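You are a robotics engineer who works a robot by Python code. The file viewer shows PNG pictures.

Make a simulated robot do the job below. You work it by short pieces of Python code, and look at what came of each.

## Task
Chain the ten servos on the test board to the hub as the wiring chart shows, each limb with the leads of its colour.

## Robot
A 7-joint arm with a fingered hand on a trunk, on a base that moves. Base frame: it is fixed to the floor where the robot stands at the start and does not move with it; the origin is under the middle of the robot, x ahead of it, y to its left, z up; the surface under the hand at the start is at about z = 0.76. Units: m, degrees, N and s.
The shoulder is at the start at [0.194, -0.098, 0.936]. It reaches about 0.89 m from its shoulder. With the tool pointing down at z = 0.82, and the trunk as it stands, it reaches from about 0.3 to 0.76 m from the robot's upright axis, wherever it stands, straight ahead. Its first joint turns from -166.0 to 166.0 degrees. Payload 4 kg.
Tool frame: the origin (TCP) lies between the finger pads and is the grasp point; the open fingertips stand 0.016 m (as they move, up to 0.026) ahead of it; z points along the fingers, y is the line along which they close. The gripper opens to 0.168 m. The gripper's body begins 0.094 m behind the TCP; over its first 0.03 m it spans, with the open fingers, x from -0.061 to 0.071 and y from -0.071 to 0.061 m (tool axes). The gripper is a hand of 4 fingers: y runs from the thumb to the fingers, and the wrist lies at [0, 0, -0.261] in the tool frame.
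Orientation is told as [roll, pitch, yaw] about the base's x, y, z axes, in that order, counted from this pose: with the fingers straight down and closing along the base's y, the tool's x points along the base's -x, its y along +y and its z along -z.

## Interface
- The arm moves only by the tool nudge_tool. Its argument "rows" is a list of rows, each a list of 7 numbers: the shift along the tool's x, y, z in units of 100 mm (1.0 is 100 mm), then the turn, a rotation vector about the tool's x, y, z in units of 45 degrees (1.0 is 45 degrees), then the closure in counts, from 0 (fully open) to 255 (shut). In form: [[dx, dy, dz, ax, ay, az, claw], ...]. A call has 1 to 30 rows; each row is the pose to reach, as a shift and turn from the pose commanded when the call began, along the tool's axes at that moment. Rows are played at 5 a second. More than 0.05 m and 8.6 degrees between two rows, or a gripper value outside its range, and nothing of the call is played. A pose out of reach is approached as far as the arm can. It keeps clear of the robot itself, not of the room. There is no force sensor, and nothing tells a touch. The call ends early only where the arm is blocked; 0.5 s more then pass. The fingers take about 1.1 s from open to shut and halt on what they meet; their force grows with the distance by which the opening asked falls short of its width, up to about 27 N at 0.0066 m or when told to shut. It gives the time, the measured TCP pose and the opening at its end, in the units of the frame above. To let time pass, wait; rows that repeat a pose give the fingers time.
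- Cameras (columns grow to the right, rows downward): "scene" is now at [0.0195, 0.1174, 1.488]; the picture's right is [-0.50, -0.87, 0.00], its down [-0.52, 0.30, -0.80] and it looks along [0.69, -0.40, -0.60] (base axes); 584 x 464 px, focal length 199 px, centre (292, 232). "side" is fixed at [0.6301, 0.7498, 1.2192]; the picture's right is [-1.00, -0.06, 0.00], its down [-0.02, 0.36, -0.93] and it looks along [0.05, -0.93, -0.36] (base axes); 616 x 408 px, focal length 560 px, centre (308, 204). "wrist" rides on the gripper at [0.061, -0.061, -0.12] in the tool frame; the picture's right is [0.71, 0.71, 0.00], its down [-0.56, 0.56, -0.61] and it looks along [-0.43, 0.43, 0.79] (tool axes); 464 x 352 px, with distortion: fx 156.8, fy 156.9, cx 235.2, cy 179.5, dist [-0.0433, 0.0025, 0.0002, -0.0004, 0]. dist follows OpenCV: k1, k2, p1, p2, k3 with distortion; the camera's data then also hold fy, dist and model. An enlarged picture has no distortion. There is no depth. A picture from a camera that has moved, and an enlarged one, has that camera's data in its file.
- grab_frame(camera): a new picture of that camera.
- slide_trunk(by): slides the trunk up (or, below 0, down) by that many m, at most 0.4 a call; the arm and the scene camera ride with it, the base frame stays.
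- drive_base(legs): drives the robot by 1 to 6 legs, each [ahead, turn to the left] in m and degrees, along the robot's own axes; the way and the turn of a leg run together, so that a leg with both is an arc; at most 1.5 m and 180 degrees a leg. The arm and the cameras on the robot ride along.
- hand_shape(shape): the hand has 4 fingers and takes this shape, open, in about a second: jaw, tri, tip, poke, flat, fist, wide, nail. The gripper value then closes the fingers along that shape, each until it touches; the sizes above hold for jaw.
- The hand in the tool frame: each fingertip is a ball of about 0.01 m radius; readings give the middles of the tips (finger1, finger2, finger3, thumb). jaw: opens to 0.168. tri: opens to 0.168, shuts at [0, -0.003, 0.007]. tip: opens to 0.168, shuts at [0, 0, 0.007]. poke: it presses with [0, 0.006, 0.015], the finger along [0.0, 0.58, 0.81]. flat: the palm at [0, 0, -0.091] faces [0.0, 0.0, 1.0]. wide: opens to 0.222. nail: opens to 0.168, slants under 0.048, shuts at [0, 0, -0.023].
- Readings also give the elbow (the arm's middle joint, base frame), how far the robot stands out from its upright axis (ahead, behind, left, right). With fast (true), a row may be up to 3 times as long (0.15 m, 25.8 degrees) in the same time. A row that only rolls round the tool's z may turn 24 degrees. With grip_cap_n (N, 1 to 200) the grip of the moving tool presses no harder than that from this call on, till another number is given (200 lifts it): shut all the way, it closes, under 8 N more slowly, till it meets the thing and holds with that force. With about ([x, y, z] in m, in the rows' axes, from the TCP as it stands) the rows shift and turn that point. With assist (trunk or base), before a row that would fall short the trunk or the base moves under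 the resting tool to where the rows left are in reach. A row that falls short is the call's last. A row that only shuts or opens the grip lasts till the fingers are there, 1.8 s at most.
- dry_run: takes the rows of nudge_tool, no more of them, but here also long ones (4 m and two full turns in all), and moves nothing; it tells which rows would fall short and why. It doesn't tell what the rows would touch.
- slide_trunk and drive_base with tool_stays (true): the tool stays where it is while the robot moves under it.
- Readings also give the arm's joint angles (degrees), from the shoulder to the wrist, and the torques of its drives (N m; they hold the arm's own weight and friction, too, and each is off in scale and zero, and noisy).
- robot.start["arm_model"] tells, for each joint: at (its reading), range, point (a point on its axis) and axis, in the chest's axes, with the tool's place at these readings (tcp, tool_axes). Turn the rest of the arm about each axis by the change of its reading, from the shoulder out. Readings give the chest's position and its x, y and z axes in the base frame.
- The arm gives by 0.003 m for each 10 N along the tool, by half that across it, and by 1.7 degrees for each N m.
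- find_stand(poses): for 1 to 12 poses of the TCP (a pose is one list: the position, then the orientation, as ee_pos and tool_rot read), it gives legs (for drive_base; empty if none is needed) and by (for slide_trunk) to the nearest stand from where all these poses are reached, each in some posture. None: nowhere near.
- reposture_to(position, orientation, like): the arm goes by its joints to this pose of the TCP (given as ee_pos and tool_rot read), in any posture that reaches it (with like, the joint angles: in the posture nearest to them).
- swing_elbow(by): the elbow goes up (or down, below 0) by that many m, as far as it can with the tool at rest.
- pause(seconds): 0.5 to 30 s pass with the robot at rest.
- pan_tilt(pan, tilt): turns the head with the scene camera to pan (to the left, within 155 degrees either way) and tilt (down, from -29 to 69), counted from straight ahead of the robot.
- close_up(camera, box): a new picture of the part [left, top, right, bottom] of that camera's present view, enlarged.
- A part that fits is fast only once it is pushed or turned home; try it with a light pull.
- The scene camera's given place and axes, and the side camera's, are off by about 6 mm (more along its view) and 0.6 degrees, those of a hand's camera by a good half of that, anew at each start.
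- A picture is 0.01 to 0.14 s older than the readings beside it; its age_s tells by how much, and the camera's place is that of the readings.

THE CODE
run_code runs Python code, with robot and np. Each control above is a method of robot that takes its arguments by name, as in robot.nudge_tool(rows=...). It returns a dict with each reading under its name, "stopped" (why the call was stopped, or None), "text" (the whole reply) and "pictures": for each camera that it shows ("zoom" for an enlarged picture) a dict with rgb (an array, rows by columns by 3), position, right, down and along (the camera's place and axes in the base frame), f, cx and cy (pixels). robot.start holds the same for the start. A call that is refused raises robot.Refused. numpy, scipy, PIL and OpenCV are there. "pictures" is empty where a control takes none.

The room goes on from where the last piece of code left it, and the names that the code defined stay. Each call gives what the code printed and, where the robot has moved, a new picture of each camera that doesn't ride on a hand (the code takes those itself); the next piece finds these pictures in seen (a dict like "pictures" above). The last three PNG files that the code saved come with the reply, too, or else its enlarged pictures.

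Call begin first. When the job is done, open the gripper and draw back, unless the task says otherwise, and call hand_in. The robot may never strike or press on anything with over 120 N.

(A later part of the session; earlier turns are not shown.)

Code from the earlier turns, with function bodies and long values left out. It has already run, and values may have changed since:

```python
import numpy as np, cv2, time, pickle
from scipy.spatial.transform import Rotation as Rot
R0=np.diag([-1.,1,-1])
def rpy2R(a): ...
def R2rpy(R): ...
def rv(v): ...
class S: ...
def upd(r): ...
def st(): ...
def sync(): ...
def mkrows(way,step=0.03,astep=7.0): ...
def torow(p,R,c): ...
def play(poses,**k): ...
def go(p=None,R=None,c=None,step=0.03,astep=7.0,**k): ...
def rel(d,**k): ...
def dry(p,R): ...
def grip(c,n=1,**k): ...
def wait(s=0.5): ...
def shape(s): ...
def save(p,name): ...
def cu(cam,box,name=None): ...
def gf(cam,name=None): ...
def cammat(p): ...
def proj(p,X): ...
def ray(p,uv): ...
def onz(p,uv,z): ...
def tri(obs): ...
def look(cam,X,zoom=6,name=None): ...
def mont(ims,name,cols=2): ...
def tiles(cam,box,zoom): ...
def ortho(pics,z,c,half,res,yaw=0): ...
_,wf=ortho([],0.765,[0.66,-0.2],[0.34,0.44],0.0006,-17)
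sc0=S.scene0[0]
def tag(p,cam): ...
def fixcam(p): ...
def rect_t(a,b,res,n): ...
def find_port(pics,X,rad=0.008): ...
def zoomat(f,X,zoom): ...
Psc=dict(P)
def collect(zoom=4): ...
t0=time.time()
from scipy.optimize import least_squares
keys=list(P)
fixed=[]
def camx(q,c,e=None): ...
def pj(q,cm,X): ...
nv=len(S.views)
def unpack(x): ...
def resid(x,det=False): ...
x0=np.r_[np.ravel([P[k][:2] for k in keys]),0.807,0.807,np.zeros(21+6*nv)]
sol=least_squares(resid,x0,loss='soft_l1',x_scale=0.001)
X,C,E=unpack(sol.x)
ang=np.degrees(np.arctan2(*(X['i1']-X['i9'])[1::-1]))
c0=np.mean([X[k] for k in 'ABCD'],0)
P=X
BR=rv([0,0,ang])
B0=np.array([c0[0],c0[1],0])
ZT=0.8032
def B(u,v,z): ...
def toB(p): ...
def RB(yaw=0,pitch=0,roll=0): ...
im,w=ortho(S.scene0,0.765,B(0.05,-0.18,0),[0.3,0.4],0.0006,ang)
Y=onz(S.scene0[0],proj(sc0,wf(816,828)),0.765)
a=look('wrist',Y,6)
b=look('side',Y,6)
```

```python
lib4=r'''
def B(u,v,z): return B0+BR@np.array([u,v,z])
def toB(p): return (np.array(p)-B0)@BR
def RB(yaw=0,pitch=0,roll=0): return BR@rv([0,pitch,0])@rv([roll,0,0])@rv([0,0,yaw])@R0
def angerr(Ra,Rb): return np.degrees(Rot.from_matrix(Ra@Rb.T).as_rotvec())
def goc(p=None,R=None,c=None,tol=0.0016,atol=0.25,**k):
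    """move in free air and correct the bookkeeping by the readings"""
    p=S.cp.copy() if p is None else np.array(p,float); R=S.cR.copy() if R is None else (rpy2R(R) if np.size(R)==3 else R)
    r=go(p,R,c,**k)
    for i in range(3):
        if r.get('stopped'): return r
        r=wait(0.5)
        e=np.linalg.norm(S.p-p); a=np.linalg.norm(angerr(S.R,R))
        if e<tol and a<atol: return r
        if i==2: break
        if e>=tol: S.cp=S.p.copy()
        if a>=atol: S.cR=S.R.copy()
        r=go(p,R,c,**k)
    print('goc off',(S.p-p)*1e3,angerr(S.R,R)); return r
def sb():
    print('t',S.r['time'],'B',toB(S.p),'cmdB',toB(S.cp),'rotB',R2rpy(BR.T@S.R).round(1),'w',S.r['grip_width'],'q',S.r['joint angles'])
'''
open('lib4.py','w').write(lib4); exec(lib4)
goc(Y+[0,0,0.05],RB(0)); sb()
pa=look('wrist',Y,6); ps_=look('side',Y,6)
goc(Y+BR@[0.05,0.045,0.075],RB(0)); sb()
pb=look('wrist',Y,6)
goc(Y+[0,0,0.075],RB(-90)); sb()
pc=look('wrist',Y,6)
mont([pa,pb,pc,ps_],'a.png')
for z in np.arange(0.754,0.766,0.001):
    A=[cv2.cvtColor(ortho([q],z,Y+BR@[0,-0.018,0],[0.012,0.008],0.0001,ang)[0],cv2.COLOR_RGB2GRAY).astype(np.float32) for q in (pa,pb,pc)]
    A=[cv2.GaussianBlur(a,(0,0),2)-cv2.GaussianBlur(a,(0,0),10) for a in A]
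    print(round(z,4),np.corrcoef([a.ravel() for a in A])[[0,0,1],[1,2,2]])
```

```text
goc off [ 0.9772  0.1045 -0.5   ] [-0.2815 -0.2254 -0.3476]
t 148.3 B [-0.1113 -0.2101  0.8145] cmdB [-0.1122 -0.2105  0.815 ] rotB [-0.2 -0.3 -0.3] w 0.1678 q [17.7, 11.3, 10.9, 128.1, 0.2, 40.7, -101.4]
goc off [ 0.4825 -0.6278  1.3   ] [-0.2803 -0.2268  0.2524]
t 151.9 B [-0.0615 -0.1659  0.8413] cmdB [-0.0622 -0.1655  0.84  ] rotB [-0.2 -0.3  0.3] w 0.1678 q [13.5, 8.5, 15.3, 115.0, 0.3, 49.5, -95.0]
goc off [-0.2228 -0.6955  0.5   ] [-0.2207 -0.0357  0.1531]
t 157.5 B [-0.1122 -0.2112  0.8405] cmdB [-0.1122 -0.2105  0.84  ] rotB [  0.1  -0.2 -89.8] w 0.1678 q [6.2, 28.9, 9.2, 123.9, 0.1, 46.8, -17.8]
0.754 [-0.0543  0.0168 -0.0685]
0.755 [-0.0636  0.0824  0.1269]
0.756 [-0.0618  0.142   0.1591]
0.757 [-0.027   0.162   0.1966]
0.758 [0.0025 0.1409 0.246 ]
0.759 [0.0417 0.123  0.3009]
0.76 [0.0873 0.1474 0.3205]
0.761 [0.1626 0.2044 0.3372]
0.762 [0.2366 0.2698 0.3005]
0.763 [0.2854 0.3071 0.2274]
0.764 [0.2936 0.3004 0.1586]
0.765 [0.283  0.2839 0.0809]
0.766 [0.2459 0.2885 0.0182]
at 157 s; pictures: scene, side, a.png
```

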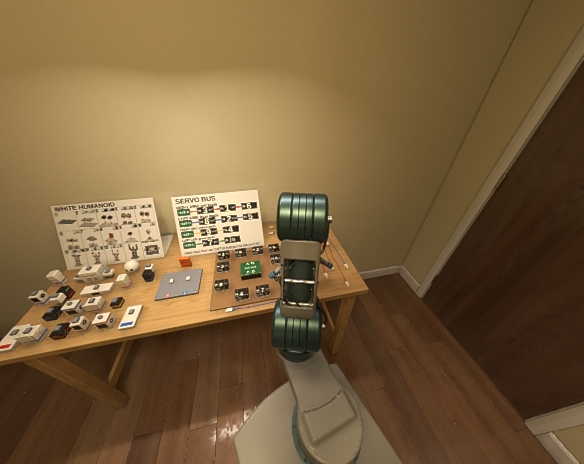

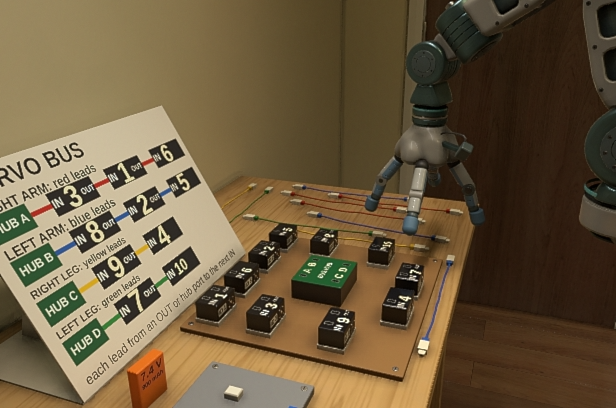

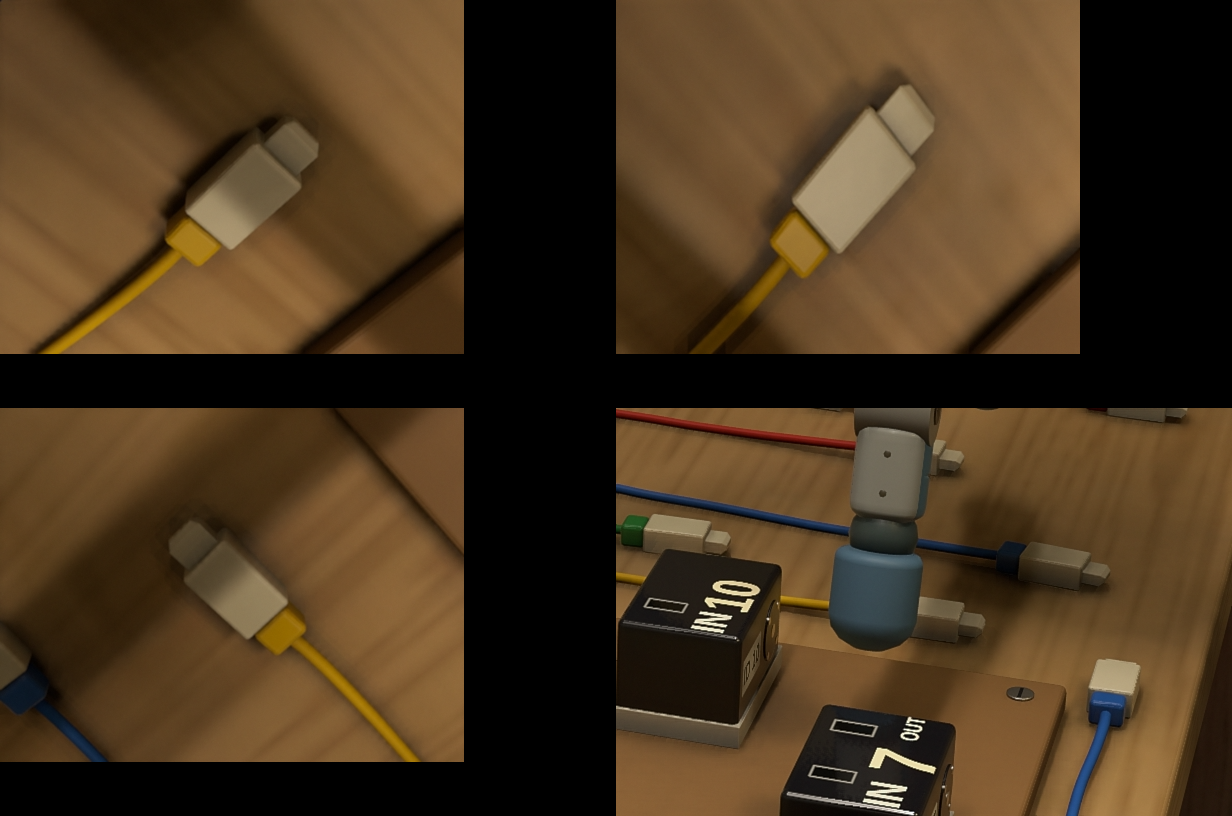

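```python
lib5=r'''
# plug frame: origin body centre, x toward the nose, y wide, z thin
S.dims=dict(L=0.021,W=0.0125,T=0.009,nl=0.008,nw=0.0092,nt=0.0042,cl=0.0025,cw=0.0012,bl=0.007,bw=0.009,bt=0.0072)
def frustum(x0,x1,w0,t0,w1,t1):
    sg=[(1,1),(-1,1),(-1,-1),(1,-1)]
    V=np.array([[x0,a*w0/2,b*t0/2] for a,b in sg]+[[x1,a*w1/2,b*t1/2] for a,b in sg])
    F=[[0,1,2,3],[4,5,6,7]]+[[i,(i+1)%4,4+(i+1)%4,4+i] for i in range(4)]
    c=V.mean(0); N=[]
    for f in F:
        n=np.cross(V[f[1]]-V[f[0]],V[f[2]]-V[f[0]]); n/=np.linalg.norm(n)
        if n@(V[f[0]]-c)<0: n=-n
        N.append(np.r_[n,n@V[f[0]]])
    return V,F,np.array(N)
def plug_parts(d=None):
    d=d or S.dims; h=d['L']/2
    return [frustum(-h,h,d['W'],d['T'],d['W'],d['T']),frustum(h,h+d['nl']-d['cl'],d['nw'],d['nt'],d['nw'],d['nt']),
            frustum(h+d['nl']-d['cl'],h+d['nl'],d['nw'],d['nt'],d['nw']-2*d['cw'],d['nt']-2*d['cw']),frustum(-h-d['bl'],-h,d['bw'],d['bt'],d['bw'],d['bt'])]
EDG=[(0,1,0,2),(1,2,0,3),(2,3,0,4),(3,0,0,5),(4,5,1,2),(5,6,1,3),(6,7,1,4),(7,4,1,5),(0,4,5,2),(1,5,2,3),(2,6,3,4),(3,7,4,5)]
def edge_samples(q,p,R,d=None,sp=0.0007):
    parts=plug_parts(d); o=R.T@(q['position']-p); out=[]
    for pi,(V,F,N) in enumerate(parts):
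        vis=N[:,:3]@o-N[:,3]>0
        for ei,(a,b,f1,f2) in enumerate(EDG):
            if not(vis[f1] or vis[f2]): continue
            if pi==1 and ei<4 and not parts[0][2][1,:3]@o-parts[0][2][1,3]>0: continue
            if pi==1 and 4<=ei<8: continue
            if pi==2 and ei<4: continue
            if pi==3 and 4<=ei<8 and not parts[0][2][0,:3]@o-parts[0][2][0,3]>0: continue
            L=np.linalg.norm(V[a]-V[b]); n=max(1,int((L-0.0016)/sp)); m=min(0.45,0.0011/L)
            for t in (np.linspace(m,1-m,n) if n>1 else [0.5]):
                X=V[a]+(V[b]-V[a])*t; dv=o-X; X2=X+dv/np.linalg.norm(dv)*2e-4; hid=False
                for pj,(V2,F2,N2) in enumerate(parts):
                    if pj==pi: continue
                    den=N2[:,:3]@dv; num=N2[:,3]-N2[:,:3]@X2
                    with np.errstate(divide='ignore',invalid='ignore'): tt=num/den
                    t0=max([0]+list(tt[den<0])); t1=min([1]+list(tt[den>0]))
                    if t0<t1: hid=True
                if not hid: out.append((pi,a,b,t,vis[f1]!=vis[f2]))
    return out
def samp_pts(ss,p,R,d=None):
    parts=plug_parts(d)
    A=np.array([parts[s[0]][0][s[1]] for s in ss]); Bq=np.array([parts[s[0]][0][s[2]] for s in ss]); t=np.array([s[3] for s in ss])[:,None]
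    return (A+(Bq-A)*t)@R.T+p,(Bq-A)@R.T
def feat(q):
    if 'ft' not in q:
        I=cv2.GaussianBlur(q['rgb'].astype(np.float32),(0,0),1.0)+12
        q['ft']=np.dstack([np.log(I[...,1]),2.0*np.log(I[...,2]/I[...,0])]).astype(np.float32)
    return q['ft']
def fingermask(q):
    if 'fm' not in q:
        I=cv2.GaussianBlur(q['rgb'].astype(np.float32),(0,0),1.2); r,g,b=I[...,0]+3,I[...,1]+3,I[...,2]+3
        m=((b>r*1.0)&(b<g*1.45)&(g>r*1.04)&(b>g*0.85)).astype(np.uint8); m=cv2.morphologyEx(m,cv2.MORPH_OPEN,np.ones((5,5),np.uint8))
        q['fm']=cv2.dilate(m,np.ones((7,7),np.uint8))
    return q['fm']
def search(q,p,R,rad,d=None,parts=(0,1,2,3)):
    ss=[s for s in edge_samples(q,p,R,d) if s[0] in parts]
    if not ss: return None
    X,T=samp_pts(ss,p,R,d); u=np.atleast_2d(proj(q,X)); t=np.atleast_2d(proj(q,X+T*0.01))-u; t/=np.linalg.norm(t,axis=1,keepdims=True)+1e-12; n=t[:,::-1]*[1,-1]
    pxm=q['f']/((p-q['position'])@q['along']); r=max(2.5,rad*pxm); g=np.arange(-np.ceil(r)-1,np.ceil(r)+1.01,0.5); ft=feat(q); pr=0
    for k in(-1.5,0,1.5):
        U=(u[:,None]+g[None,:,None]*n[:,None]+k*t[:,None]).astype(np.float32); pr=pr+cv2.remap(ft,U[...,0],U[...,1],cv2.INTER_LINEAR,borderMode=cv2.BORDER_REPLICATE)/3
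    G=np.linalg.norm(pr[:,2:]-pr[:,:-2],axis=2); g=g[1:-1]
    Gw=np.minimum(G,0.12+0.3*G)*np.exp(-0.5*(g/r)**2); lm=np.zeros_like(G,bool); lm[:,1:-1]=(G[:,1:-1]>=G[:,2:])&(G[:,1:-1]>=G[:,:-2]); Gw=Gw*lm
    j=np.clip(Gw.argmax(1),1,len(g)-2); i=np.arange(len(ss)); a,b,c=G[i,j-1],G[i,j],G[i,j+1]
    off=g[j]+0.5*np.clip(0.5*(a-c)/(a-2*b+c-1e-9),-1,1); tgt=u+off[:,None]*n
    H,W=ft.shape[:2]; ins=(tgt>2).all(1)&(tgt<[W-3,H-3]).all(1); ti=np.clip(tgt.round().astype(int),0,[W-1,H-1]); ui=np.clip(u.round().astype(int),0,[W-1,H-1])
    w=np.clip((b-0.015)/0.05,0,1)*ins*(Gw.max(1)>0)*np.where([s[4] for s in ss],1,0.6)
    if q.get('usefm'): w=w*(fingermask(q)[ui[:,1],ui[:,0]]==0)
    if q.get('mask') is not None: w=w*(q['mask'][ui[:,1],ui[:,0]]==0)
    return ss,tgt,n,w,pxm
def fit_plug(qs,p,R,rads=(0.0015,0.001,0.0006,0.0004,0.0003),sp=(0.003,)*3,sr=(10,)*3,parts=(0,1,2,3),ref=None,axes=None):
    """6-dof edge fit; sp, sr: prior sigmas in the axes given (default: plug's first axes)"""
    p0,Ra=(p.copy(),R.copy()) if ref is None else ref; A=Ra if axes is None else axes; sp=np.array(sp); sr=np.radians(sr)
    x=np.r_[A.T@(p-p0),A.T@Rot.from_matrix(R@Ra.T).as_rotvec()]
    pose=lambda x:(p0+A@x[:3],Rot.from_rotvec(A@x[3:]).as_matrix()@Ra)
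    for rad in rads:
        p,R=pose(x); M=[(q,search(q,p,R,rad,parts=parts)) for q in qs]; M=[(q,m,samp_pts(m[0],np.zeros(3),np.eye(3))[0]) for q,m in M if m]
        def res(x):
            p,R=pose(x); return [((np.atleast_2d(proj(q,Xl@R.T+p))-m[1])*m[2]).sum(1)/m[4] for q,m,Xl in M]
        W0=np.concatenate([m[3] for q,m,_ in M]); sig=max(rad*0.35,0.00012)
        for it in range(4):
            r=np.concatenate(res(x)); J=np.array([(np.concatenate(res(x+e*1e-5))-r)/1e-5 for e in np.eye(6)]).T
            w=W0/(1+(r/sig)**2)/sig**2/4; Pm=np.diag(1/np.r_[sp,sr]**2)
            Hs=J.T@(J*w[:,None])+Pm; x=x-np.linalg.solve(Hs,J.T@(w*r)+Pm@x)
    p,R=pose(x); rr=res(x); sc=[round(float((m[3]*(np.abs(r)<0.00025)).sum()/len(r)),2) for r,(q,m,_) in zip(rr,M)]
    S.fitcov=np.sqrt(np.diag(np.linalg.inv(Hs)))*np.r_[[1e3]*3,[57.3]*3]
    return p,R,sc
def draw_plug(q,p,R,scale=2,crop=0.028,d=None,extra=()):
    c=proj(q,p); pxm=q['f']/((p-q['position'])@q['along']); h=crop*pxm; s=220*scale/2/h
    M=np.array([[s,0,-(c[0]-h)*s],[0,s,-(c[1]-h)*s]]); im=cv2.warpAffine(q['rgb'],M,(220*scale,220*scale),flags=cv2.INTER_CUBIC)
    im=(255*(im/255.)**0.7).astype(np.uint8); ss=edge_samples(q,p,R,d)
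    for u in np.atleast_2d(proj(q,samp_pts(ss,p,R,d)[0])): cv2.circle(im,tuple(int(a) for a in ((M@np.r_[u,1])*8).round()),8,(255,0,255),-1,cv2.LINE_AA,3)
    for X in extra: cv2.circle(im,tuple(int(a) for a in ((M@np.r_[proj(q,X),1])*8).round()),14,(0,255,255),-1,cv2.LINE_AA,3)
    return im
'''
open('lib5.py','w').write(lib5); exec(lib5)
cs=[tri([(pa,x),(pb,y),(pc,z)]) for x,y,z in zip([(257,143),(301,186),(231,249),(187,208)],[(254,108),(299,168),(222,253),(176,203)],[(185,170),(227,135),(288,195),(246,232)])]
for X,e in cs: print(toB(X),np.array(e)*1e3)
p0=np.mean([c[0] for c in cs],0)-[0,0,0.0045]; Rp=BR@rv([0,0,180])
qs=[pa,pb,pc,b]
p1,R1,sc=fit_plug(qs,p0,Rp); print(toB(p1),angerr(R1,Rp),sc)
mont([draw_plug(q,p1,R1,3) for q in qs],'a.png')
```

```text
[-0.1223 -0.2151  0.7694] [0.7709 1.1807 0.6141]
[-0.1221 -0.2031  0.7702] [0.6124 1.1169 0.5656]
[-0.1032 -0.2031  0.7702] [0.751  1.1953 0.5376]
[-0.1031 -0.2153  0.77  ] [0.6904 0.8592 0.2386]
[-0.1127 -0.2089  0.7655] [-1.1892  2.8573 -0.4802] [0.32, 0.19, 0.55, 0.22]
at 157 s; pictures: a.png
```

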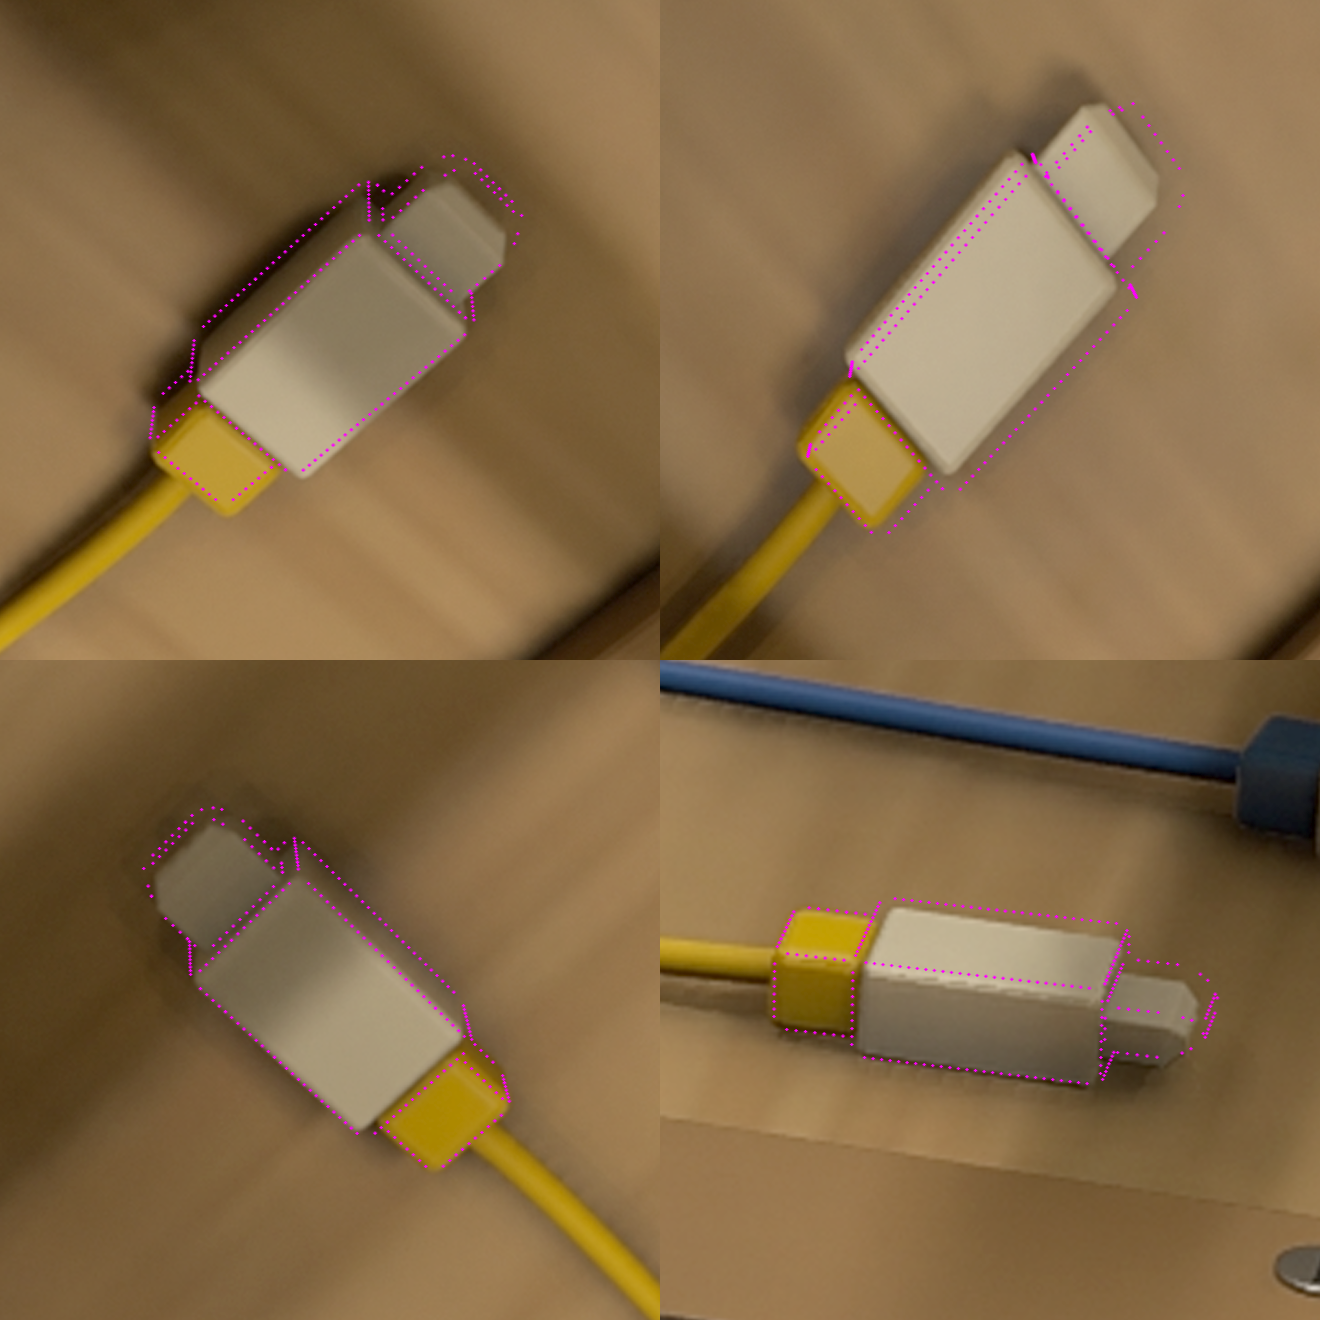

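```python
S.dims=dict(L=0.020,W=0.012,T=0.008,nl=0.007,nw=0.009,nt=0.004,cl=0.002,cw=0.001,bl=0.007,bw=0.009,bt=0.007)
Yb=B(-0.172,0.096,0.7645); e=look('side',Yb,6)
qs=[pa,pb,pc,b,e]
poses=[fit_plug([q],p1-[0,0,0.0005],Rp,sp=(0.002,0.002,0.0003),sr=(0.3,0.3,2))[:2] for q in qs[:4]]
poses.append(fit_plug([e],Yb,BR@rv([0,0,90]),rads=(0.003,0.002,0.001,0.0005),sp=(0.004,0.004,0.0003),sr=(0.3,0.3,4))[:2])
dk=list(S.dims)
for it,rad in enumerate([0.0007,0.0005,0.0004,0.0003,0.0003]):
    M=[search(q,p,R,rad) for q,(p,R) in zip(qs,poses)]
    d0=np.array([S.dims[k] for k in dk])
    def rs(x):
        d=dict(zip(dk,x[:11])); r=[]
        for i,(q,(p,R),m) in enumerate(zip(qs,poses,M)):
            y=x[11+3*i:14+3*i]; X,_=samp_pts(m[0],p+[y[0],y[1],0],Rot.from_rotvec([0,0,y[2]]).as_matrix()@R,d)
            r+=list(((proj(q,X)-m[1])*m[2]).sum(1)/m[4]*m[3]/0.0001)
        return np.r_[r,(x[:11]-d0)/0.0005]
    s_=least_squares(rs,np.r_[d0,np.zeros(15)],loss='cauchy',x_scale=1e-3).x
    S.dims=dict(zip(dk,s_[:11])); poses=[(p+[s_[11+3*i],s_[12+3*i],0],Rot.from_rotvec([0,0,s_[13+3*i]]).as_matrix()@R) for i,(p,R) in enumerate(poses)]
print({k:round(v*1e3,2) for k,v in S.dims.items()}); print([toB(p) for p,R in poses])
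mont([draw_plug(q,p,R,2,0.022) for q,(p,R) in zip(qs,poses)],'a.png',3)
```

```text
{'L': np.float64(20.08), 'W': np.float64(12.99), 'T': np.float64(7.65), 'nl': np.float64(7.15), 'nw': np.float64(9.3), 'nt': np.float64(3.59), 'cl': np.float64(1.28), 'cw': np.float64(1.64), 'bl': np.float64(7.16), 'bw': np.float64(9.11), 'bt': np.float64(7.02)}
[array([-0.1119, -0.2081,  0.7651]), array([-0.1125, -0.2104,  0.7652]), array([-0.1126, -0.2091,  0.7651]), array([-0.1127, -0.2086,  0.7651]), array([-0.1726,  0.0937,  0.7646])]
at 157 s; pictures: a.png
```

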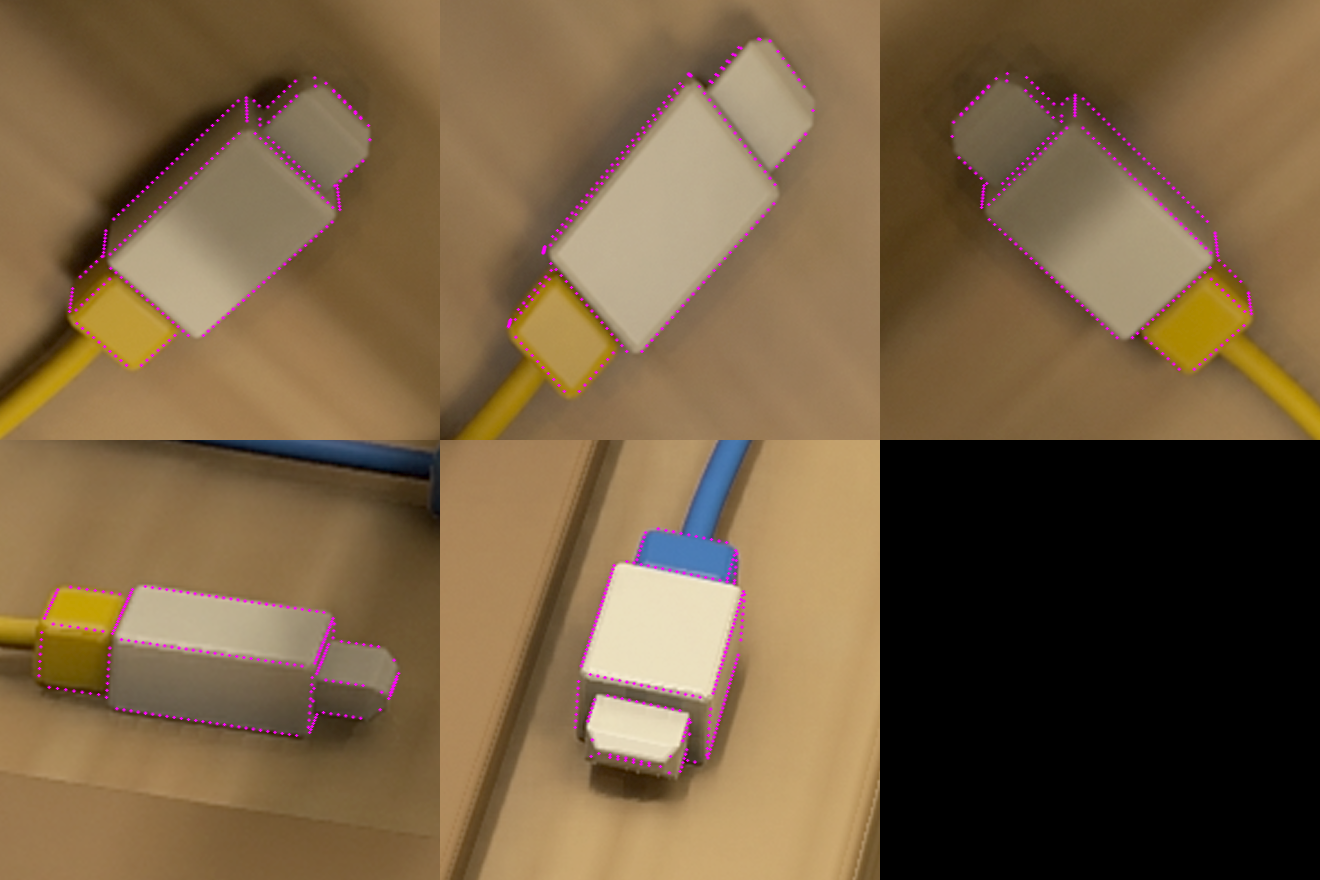

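```python
S.dims=dict(L=0.020,W=0.0128,T=0.0078,nl=0.007,nw=0.0092,nt=0.004,cl=0.0015,cw=0.0012,bl=0.007,bw=0.009,bt=0.0069)
goc.__defaults__=(None,None,None,0.0016,0.6)
Yp=B(-0.1126,-0.209,0.765)
grip(212); wait(0.5)
g=Yp+BR@[0.003,0,0]
goc([g[0],g[1],0.84],RB(0)); 
goc([g[0],g[1],0.79]); sb(); print(S.r['fingertips'])
ims=[look('side',Yp,6),look('wrist',Yp,4)]
for z in (0.781,0.779,0.777):
    go([g[0],g[1],z],step=0.004); wait(0.5); sb(); print(S.r['fingertips'],S.r['joint torques'])
ims+=[look('side',Yp,6),look('wrist',Yp,4)]
mont(ims,'a.png')
```

```text
t 165.6 B [-0.1105 -0.2096  0.7909] cmdB [-0.1096 -0.209   0.79  ] rotB [0.  0.  0.1] w 0.028 q [17.8, 11.0, 15.1, 128.2, 0.0, 36.8, -101.5]
[[0.1252, -0.0001, -0.0139], [0.0002, 0.0242, 0.0068], [-0.1249, -0.0001, -0.0131], [0.0001, -0.0233, 0.0075]]
t 167.2 B [-0.1109 -0.209   0.7801] cmdB [-0.1096 -0.209   0.781 ] rotB [0.  0.  0.1] w 0.028 q [17.9, 10.9, 16.7, 128.5, 0.0, 34.9, -101.5]
[[0.1252, -0.0001, -0.0139], [0.0002, 0.0242, 0.0068], [-0.1249, -0.0001, -0.0131], [0.0001, -0.0233, 0.0075]] [0.04, -0.1, -13.94, -3.73, 0.09, -0.1, 0.05]
t 168.3 B [-0.1098 -0.2095  0.7801] cmdB [-0.1096 -0.209   0.779 ] rotB [0.  0.  0.1] w 0.028 q [17.9, 10.9, 17.0, 128.5, 0.0, 34.6, -101.5]
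[[0.1252, -0.0001, -0.0139], [0.0002, 0.0242, 0.0068], [-0.1249, -0.0001, -0.0131], [0.0001, -0.0233, 0.0075]] [-0.1, -0.24, -14.05, -3.8, 0.09, -0.04, 0.07]
t 169.4 B [-0.1102 -0.2085  0.7782] cmdB [-0.1096 -0.209   0.777 ] rotB [0.  0.  0.1] w 0.028 q [17.9, 10.9, 17.3, 128.5, 0.0, 34.3, -101.5]
[[0.1252, -0.0001, -0.0139], [0.0002, 0.0242, 0.0068], [-0.1249, -0.0001, -0.0131], [0.0001, -0.0233, 0.0075]] [-0.04, -0.29, -14.06, -3.83, 0.05, -0.06, 0.02]
at 169 s; pictures: scene, side, a.png
```

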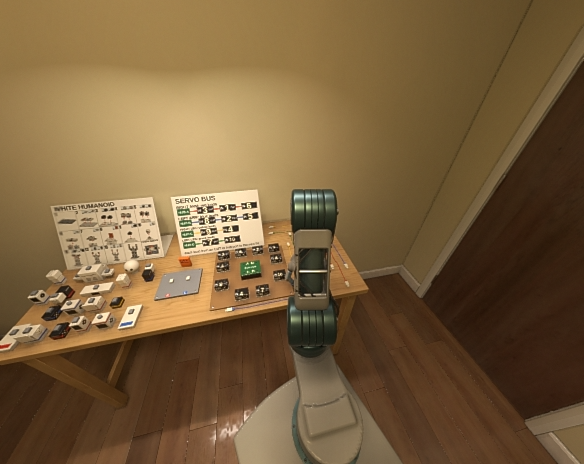

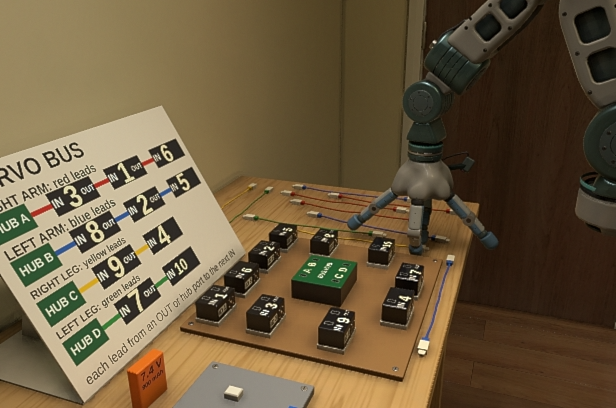

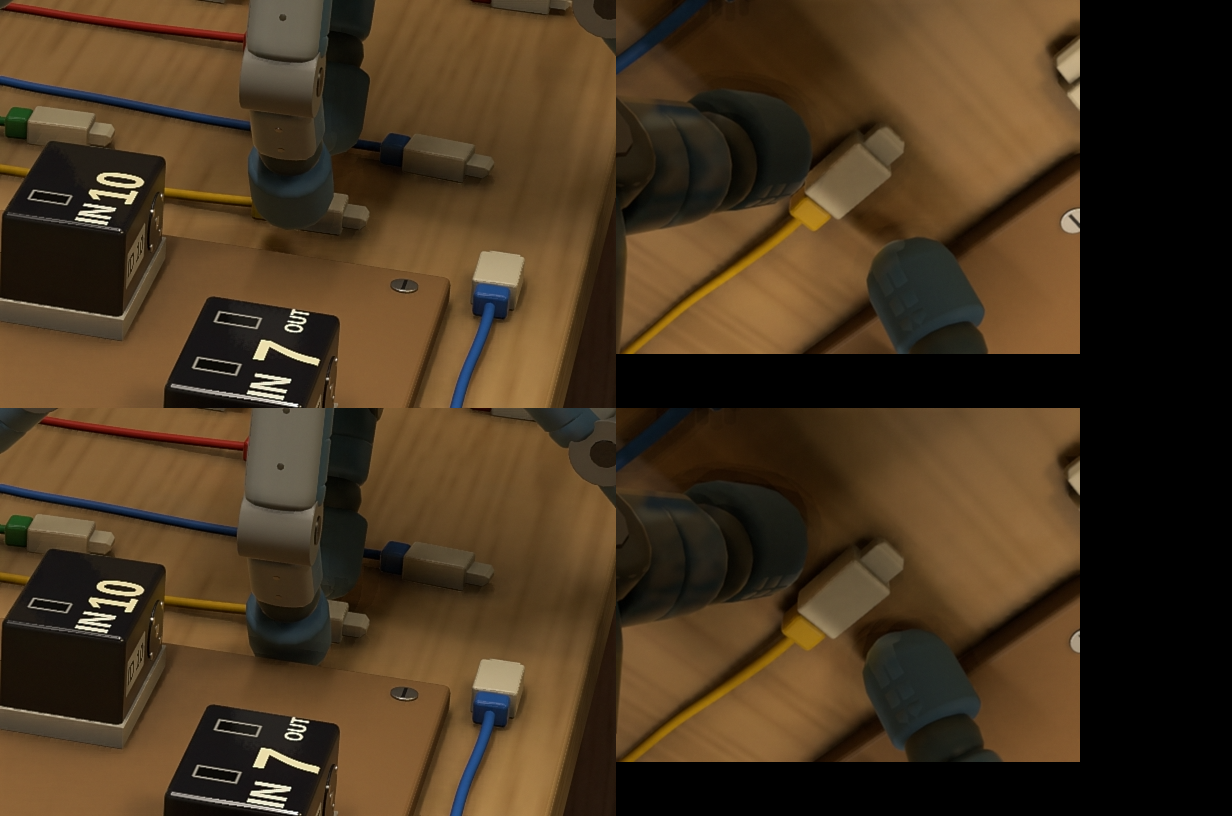

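```python
f0=np.array(S.r['fingertips'])
for z in (0.776,0.775,0.774,0.773):
    go([g[0],g[1],z],step=0.004); wait(0.5); f=np.array(S.r['fingertips']); print(z,S.p[2],S.r['grip_width'],f[[1,3]].tolist(),S.r['joint torques'])
    if np.abs(f-f0).max()>1e-4: break
mont([look('side',Yp,6),look('wrist',Yp,4)],'a.png')
```

```text
0.776 0.7779 0.0285 [[0.0, 0.023, 0.0077], [0.0001, -0.0233, 0.0075]] [0.1, 0.13, -12.62, -3.33, 0.07, -0.1, 0.07]
at 170 s; pictures: scene, side, a.png
```

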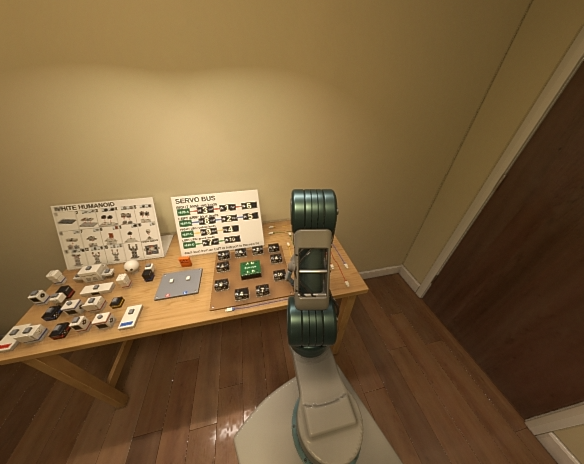

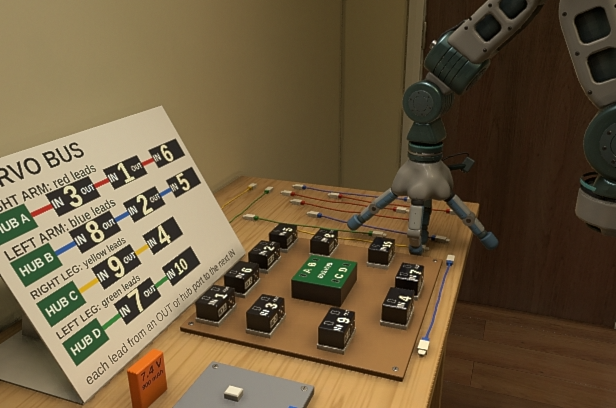

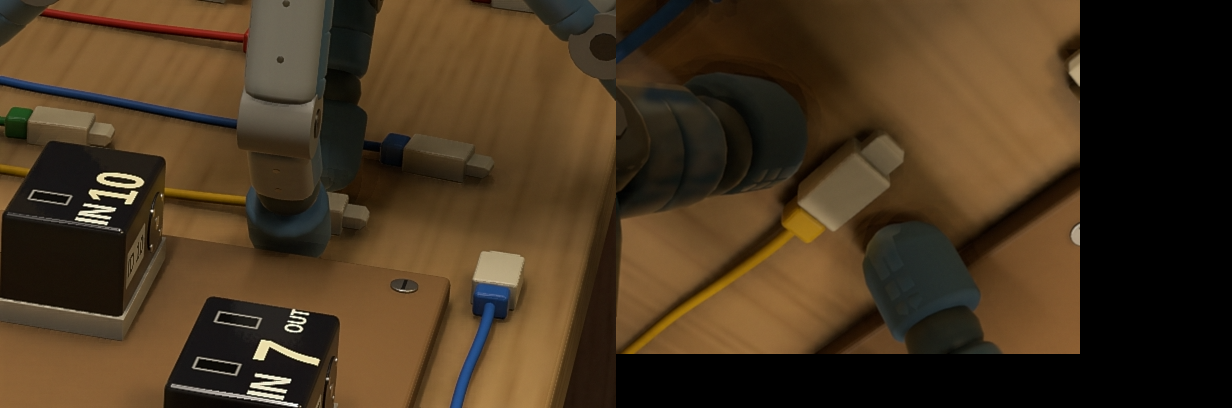

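```python
go([g[0],g[1],0.7768],step=0.004)
r=grip(255,grip_cap_n=8); r=wait(0.5); print(r['grip_width'],r['fingertips'],r['joint torques'])
ims=[look('side',Yp,6),look('wrist',Yp,4)]
rel([0,0,0.03],step=0.006); r=wait(0.5); print(r['grip_width'],r['fingertips'],r['joint torques'])
ims+=[look('side',S.p-[0,0,0.01],6),look('wrist',S.p-[0,0,0.01],4)]
mont(ims,'a.png')
```

```text
0.0101 [[0.1202, -0.0004, -0.0088], [0.0001, 0.0132, 0.0058], [-0.1199, 0.0005, -0.0085], [0.0001, -0.013, 0.0055]] [-0.1, -0.2, -13.13, -3.36, 0.14, -0.15, 0.05]
0.0004 [[0.1101, 0.0002, -0.0027], [0.0002, 0.007, 0.0063], [-0.11, 0.0005, -0.0019], [0.0004, -0.0068, 0.006]] [-0.04, -0.12, -12.72, -3.96, 0.06, -0.07, 0.07]
at 174 s; pictures: scene, side, a.png
```

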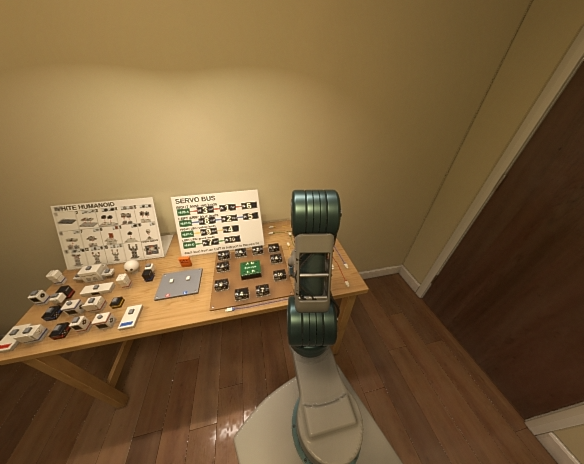

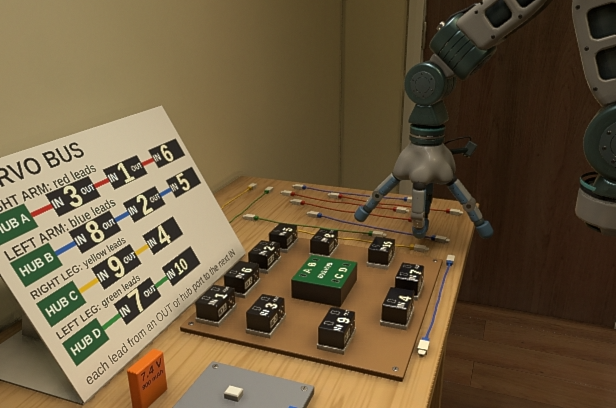

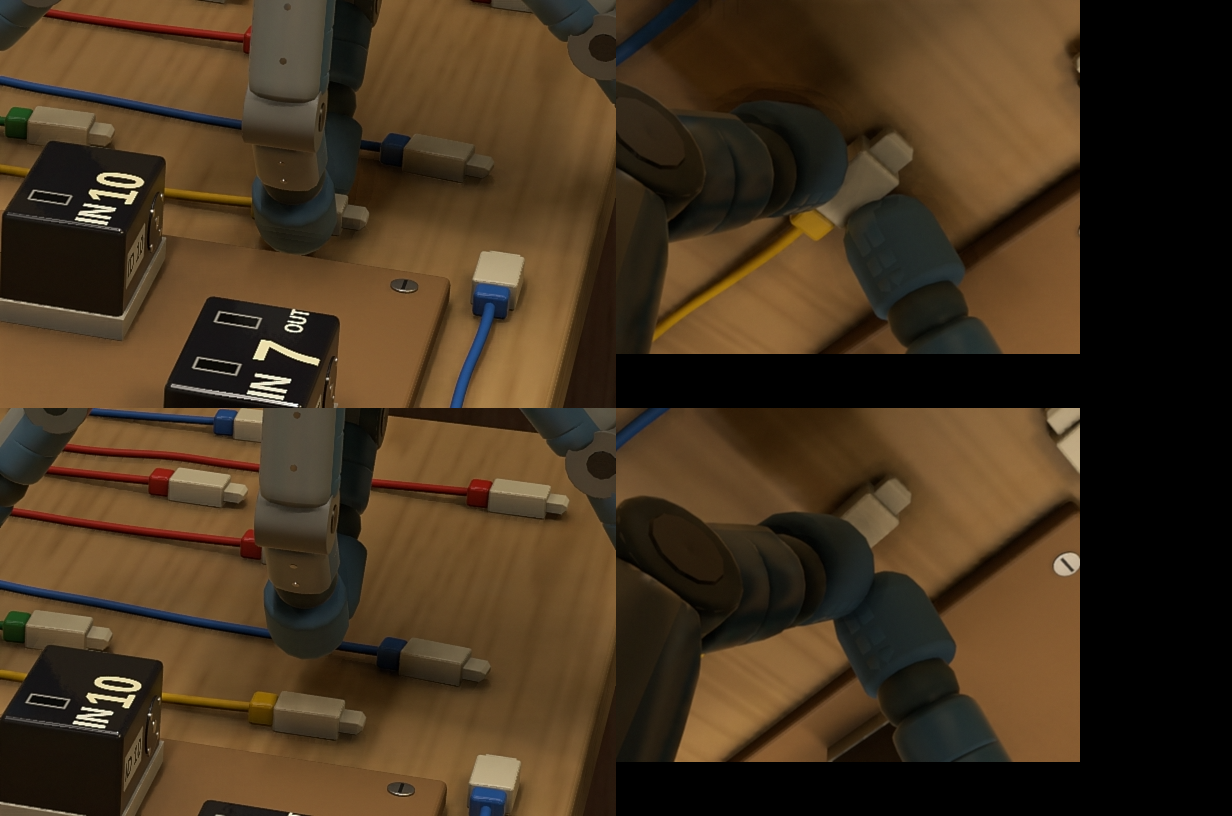

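```python
def tq(): return np.array(S.r['joint torques'])
def ft(): f=np.array(S.r['fingertips'])*1e3; return f'w={S.r["grip_width"]*1e3:.1f} f2={f[1]} th={f[3]} side={f[0,[0,2]]} z={S.p[2]:.4f} tq={S.r["joint torques"][2:4]}'
grip(218); wait(0.5)
q=look('wrist',Yp,4); q['usefm']=1; s=look('side',Yp,6); s['usefm']=1
Yp,Rp,sc=fit_plug([q,s],Yp,Rp,sp=(0.003,0.003,0.0003),sr=(0.3,0.3,5)); print(toB(Yp),sc,angerr(Rp,BR@rv([0,0,180])))
g=Yp-Rp[:,0]*0.002
go([g[0],g[1],0.78]); go([g[0],g[1],0.775],step=0.003); wait(0.5); print(ft())
grip(255,grip_cap_n=3); wait(0.5); print(ft())
ims=[look('side',Yp,6),look('wrist',Yp,4)]
for z in (0.777,0.779,0.782,0.79):
    go([g[0],g[1],z],step=0.002); wait(0.5); print(ft())
ims+=[look('side',S.p-[0,0,0.01],6),look('wrist',S.p-[0,0,0.01],4)]
mont(ims,'a.png')
```

```text
[-0.1127 -0.2087  0.7646] [0.42, 0.59] [-0.2494  0.096   0.2147]
w=24.8 f2=[ 0.2 21.4  5.5] th=[  0.6 -21.3   6.2] side=[124.2 -13.1] z=0.7775 tq=[-11.81, -3.03]
w=10.0 f2=[ 0.2 15.1  5.4] th=[ -0.2 -13.3   6.2] side=[119.5  -8.2] z=0.7770 tq=[-11.63, -2.94]
w=9.2 f2=[-0.2 15.5  6.7] th=[  0.3 -13.    7.5] side=[117.7  -6.2] z=0.7774 tq=[-13.3, -3.55]
w=8.7 f2=[-0.2 15.5  6.7] th=[  0.3 -13.    7.5] side=[117.7  -6.2] z=0.7791 tq=[-13.65, -3.79]
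w=8.7 f2=[-0.2 15.5  6.7] th=[  0.3 -13.    7.5] side=[117.7  -6.2] z=0.7825 tq=[-13.8, -3.87]
w=8.7 f2=[-0.2 15.5  6.7] th=[  0.3 -13.    7.5] side=[117.7  -6.2] z=0.7918 tq=[-13.35, -3.8]
at 183 s; pictures: scene, side, a.png
```

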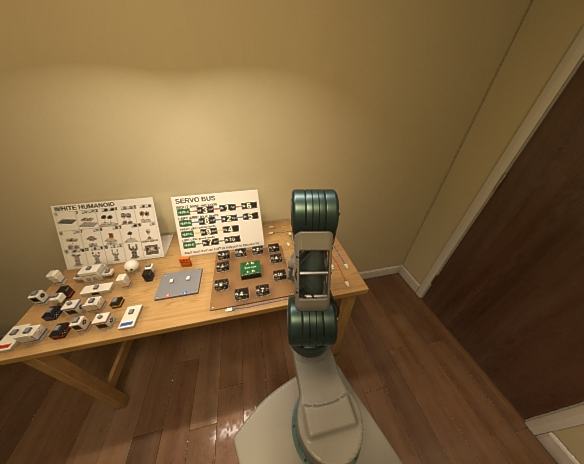

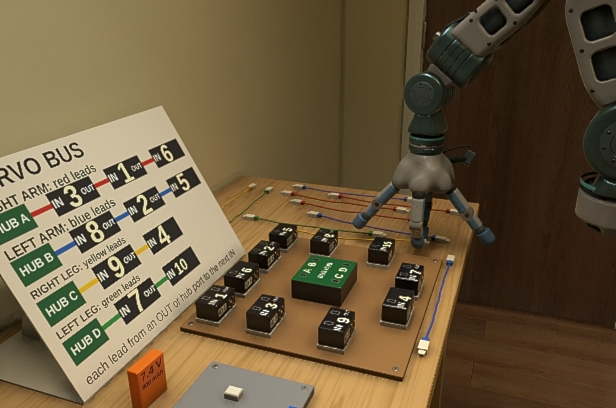

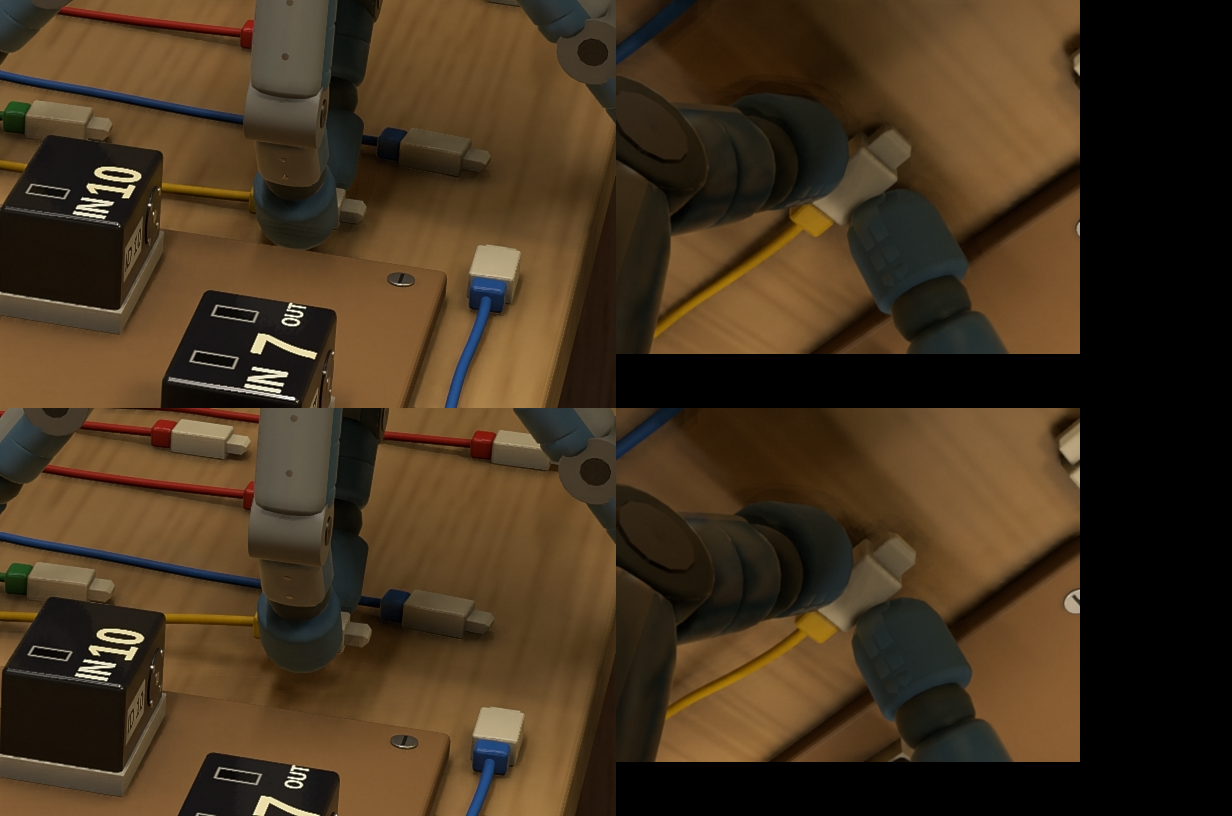

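```python
def inhand(p,R): return S.R.T@(p-S.p),S.R.T@R
def fromhand(h): return S.p+S.R@h[0],S.R@h[1]
def hstr(h):
    a=h[1][:,0]; return f'pos {h[0]*1e3} axis {a} pitch {np.degrees(np.arctan2(a[2],abs(a[0]))):.1f} wide {h[1][:,1]}'
h=(np.array([0.002,0,0.0125]),np.diag([1.,-1,-1]))
def measure(h,cams=('wrist','side'),name='a.png',rads=(0.002,0.0012,0.0007,0.0004,0.0003),sr=(10,10,10),sp=(0.003,)*3):
    p,R=fromhand(h); qs=[look(c,p,4 if c=='wrist' else 6) for c in cams]
    for q in qs: q['usefm']=1
    p,R,sc=fit_plug(qs,p,R,rads=rads,sr=sr,sp=sp); h=inhand(p,R); print(hstr(h),sc,S.fitcov.round(2))
    S.qs=qs; S.ims=[draw_plug(q,p,R,2) for q in qs]
    if name: mont(S.ims,name)
    return h
h=measure(h); I=S.ims
go(S.cp+BR@[0.02,0,0.06],step=0.008); wait(1); print(ft())
h=measure(h); mont(I+S.ims,'a.png')
cu('side',[240,130,480,290],'b.png');
```

```text
pos [ 0.3239  1.8746 12.7664] axis [0.9989 0.0391 0.0265] pitch 1.5 wide [ 0.039  -0.9992  0.0027] [0.43, 0.18] [0.04 0.05 0.06 0.67 0.27 0.28]
w=8.7 f2=[-0.2 15.5  6.7] th=[  0.3 -13.    7.5] side=[117.7  -6.2] z=0.8520 tq=[-13.32, -4.89]
pos [ 1.072   1.0068 12.0241] axis [0.9952 0.0127 0.0975] pitch 5.6 wide [ 0.0199 -0.9972 -0.0727] [0.16, 0.2] [0.05 0.07 0.07 1.03 0.33 0.3 ]
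at 186 s; pictures: scene, side, a.png, b.png
```

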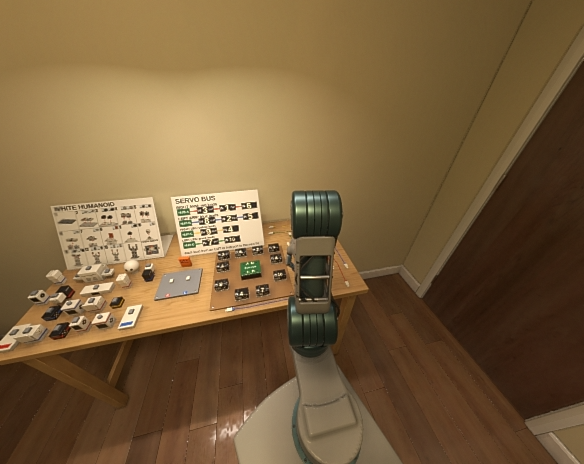

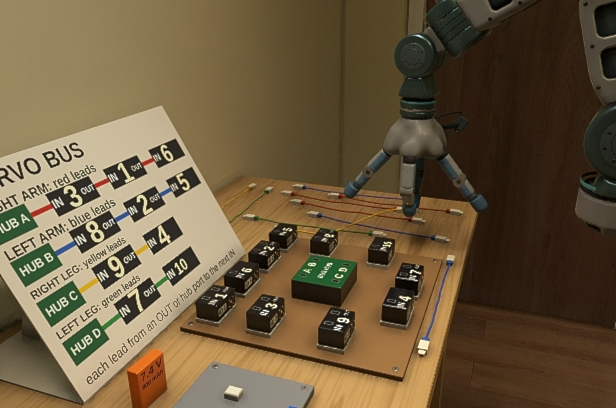

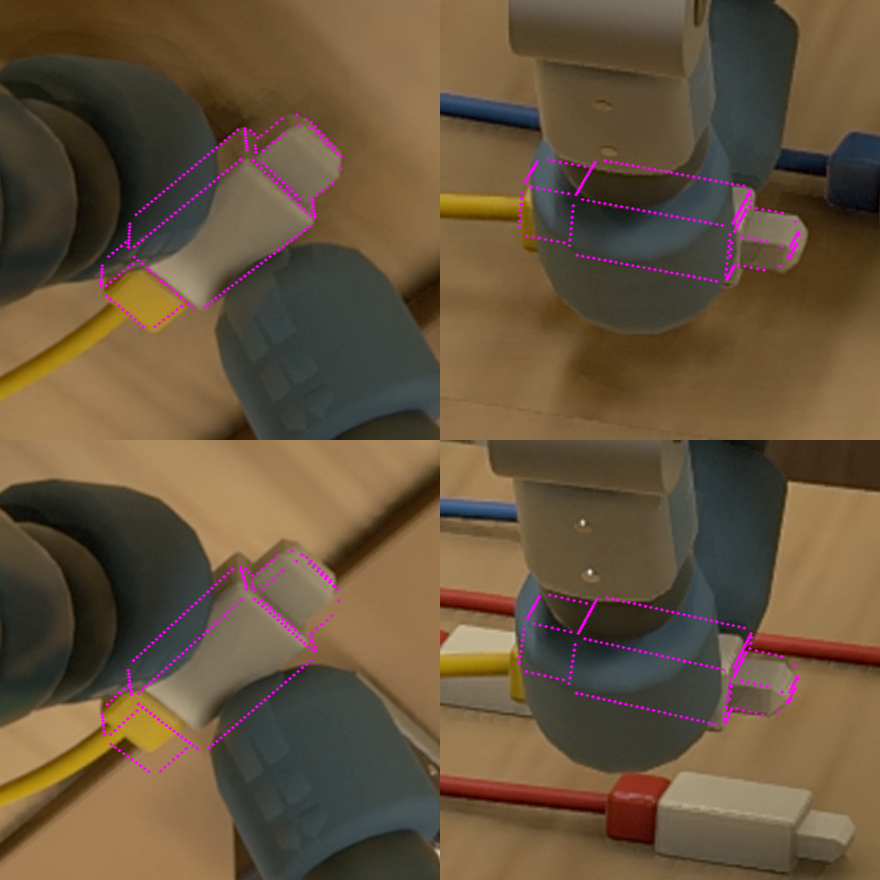

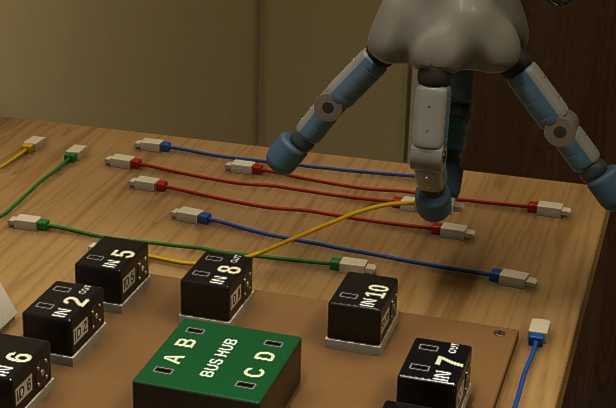

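```python
im,w=ortho(S.scene0,ZT,B(0,0,0),[0.175,0.175],0.00025,ang); im=im.copy()
def px(u,v): return (int((0.175-v)/0.00025),int((0.175-u)/0.00025))
SERV={}
for k in P:
    if k[0]=='i':
        u,v,_=toB(P[k]); SERV[k[1:]]=(u-0.0255,u+0.0105,v-0.0405,v+0.0135)
SERV['hub']=(-0.04,0.04,-0.045,0.045)
for k,(u0,u1,v0,v1) in SERV.items(): cv2.rectangle(im,px(u1,v1),px(u0,v0),(255,0,255),1)
save(im,'a.png'); print({k:np.round(v,4).tolist() for k,v in SERV.items()})
# chart plane
f=gf('side'); 
c1=cu('side',[120,80,223,148],'b.png')
```

```text
{'3': [0.0266, 0.0626, 0.0984, 0.1524], '1': [0.1068, 0.1428, 0.0984, 0.1524], '6': [0.1068, 0.1428, 0.0152, 0.0692], '8': [0.0266, 0.0626, -0.1522, -0.0982], '2': [0.1068, 0.1428, -0.069, -0.015], '5': [0.1068, 0.1428, -0.1522, -0.0982], '9': [-0.0787, -0.0427, 0.0984, 0.1524], '4': [-0.1438, -0.1078, 0.0151, 0.0691], '7': [-0.1438, -0.1078, -0.0691, -0.0151], '10': [-0.0786, -0.0426, -0.1523, -0.0983], 'hub': [-0.04, 0.04, -0.045, 0.045]}
at 186 s; pictures: a.png, b.png
```

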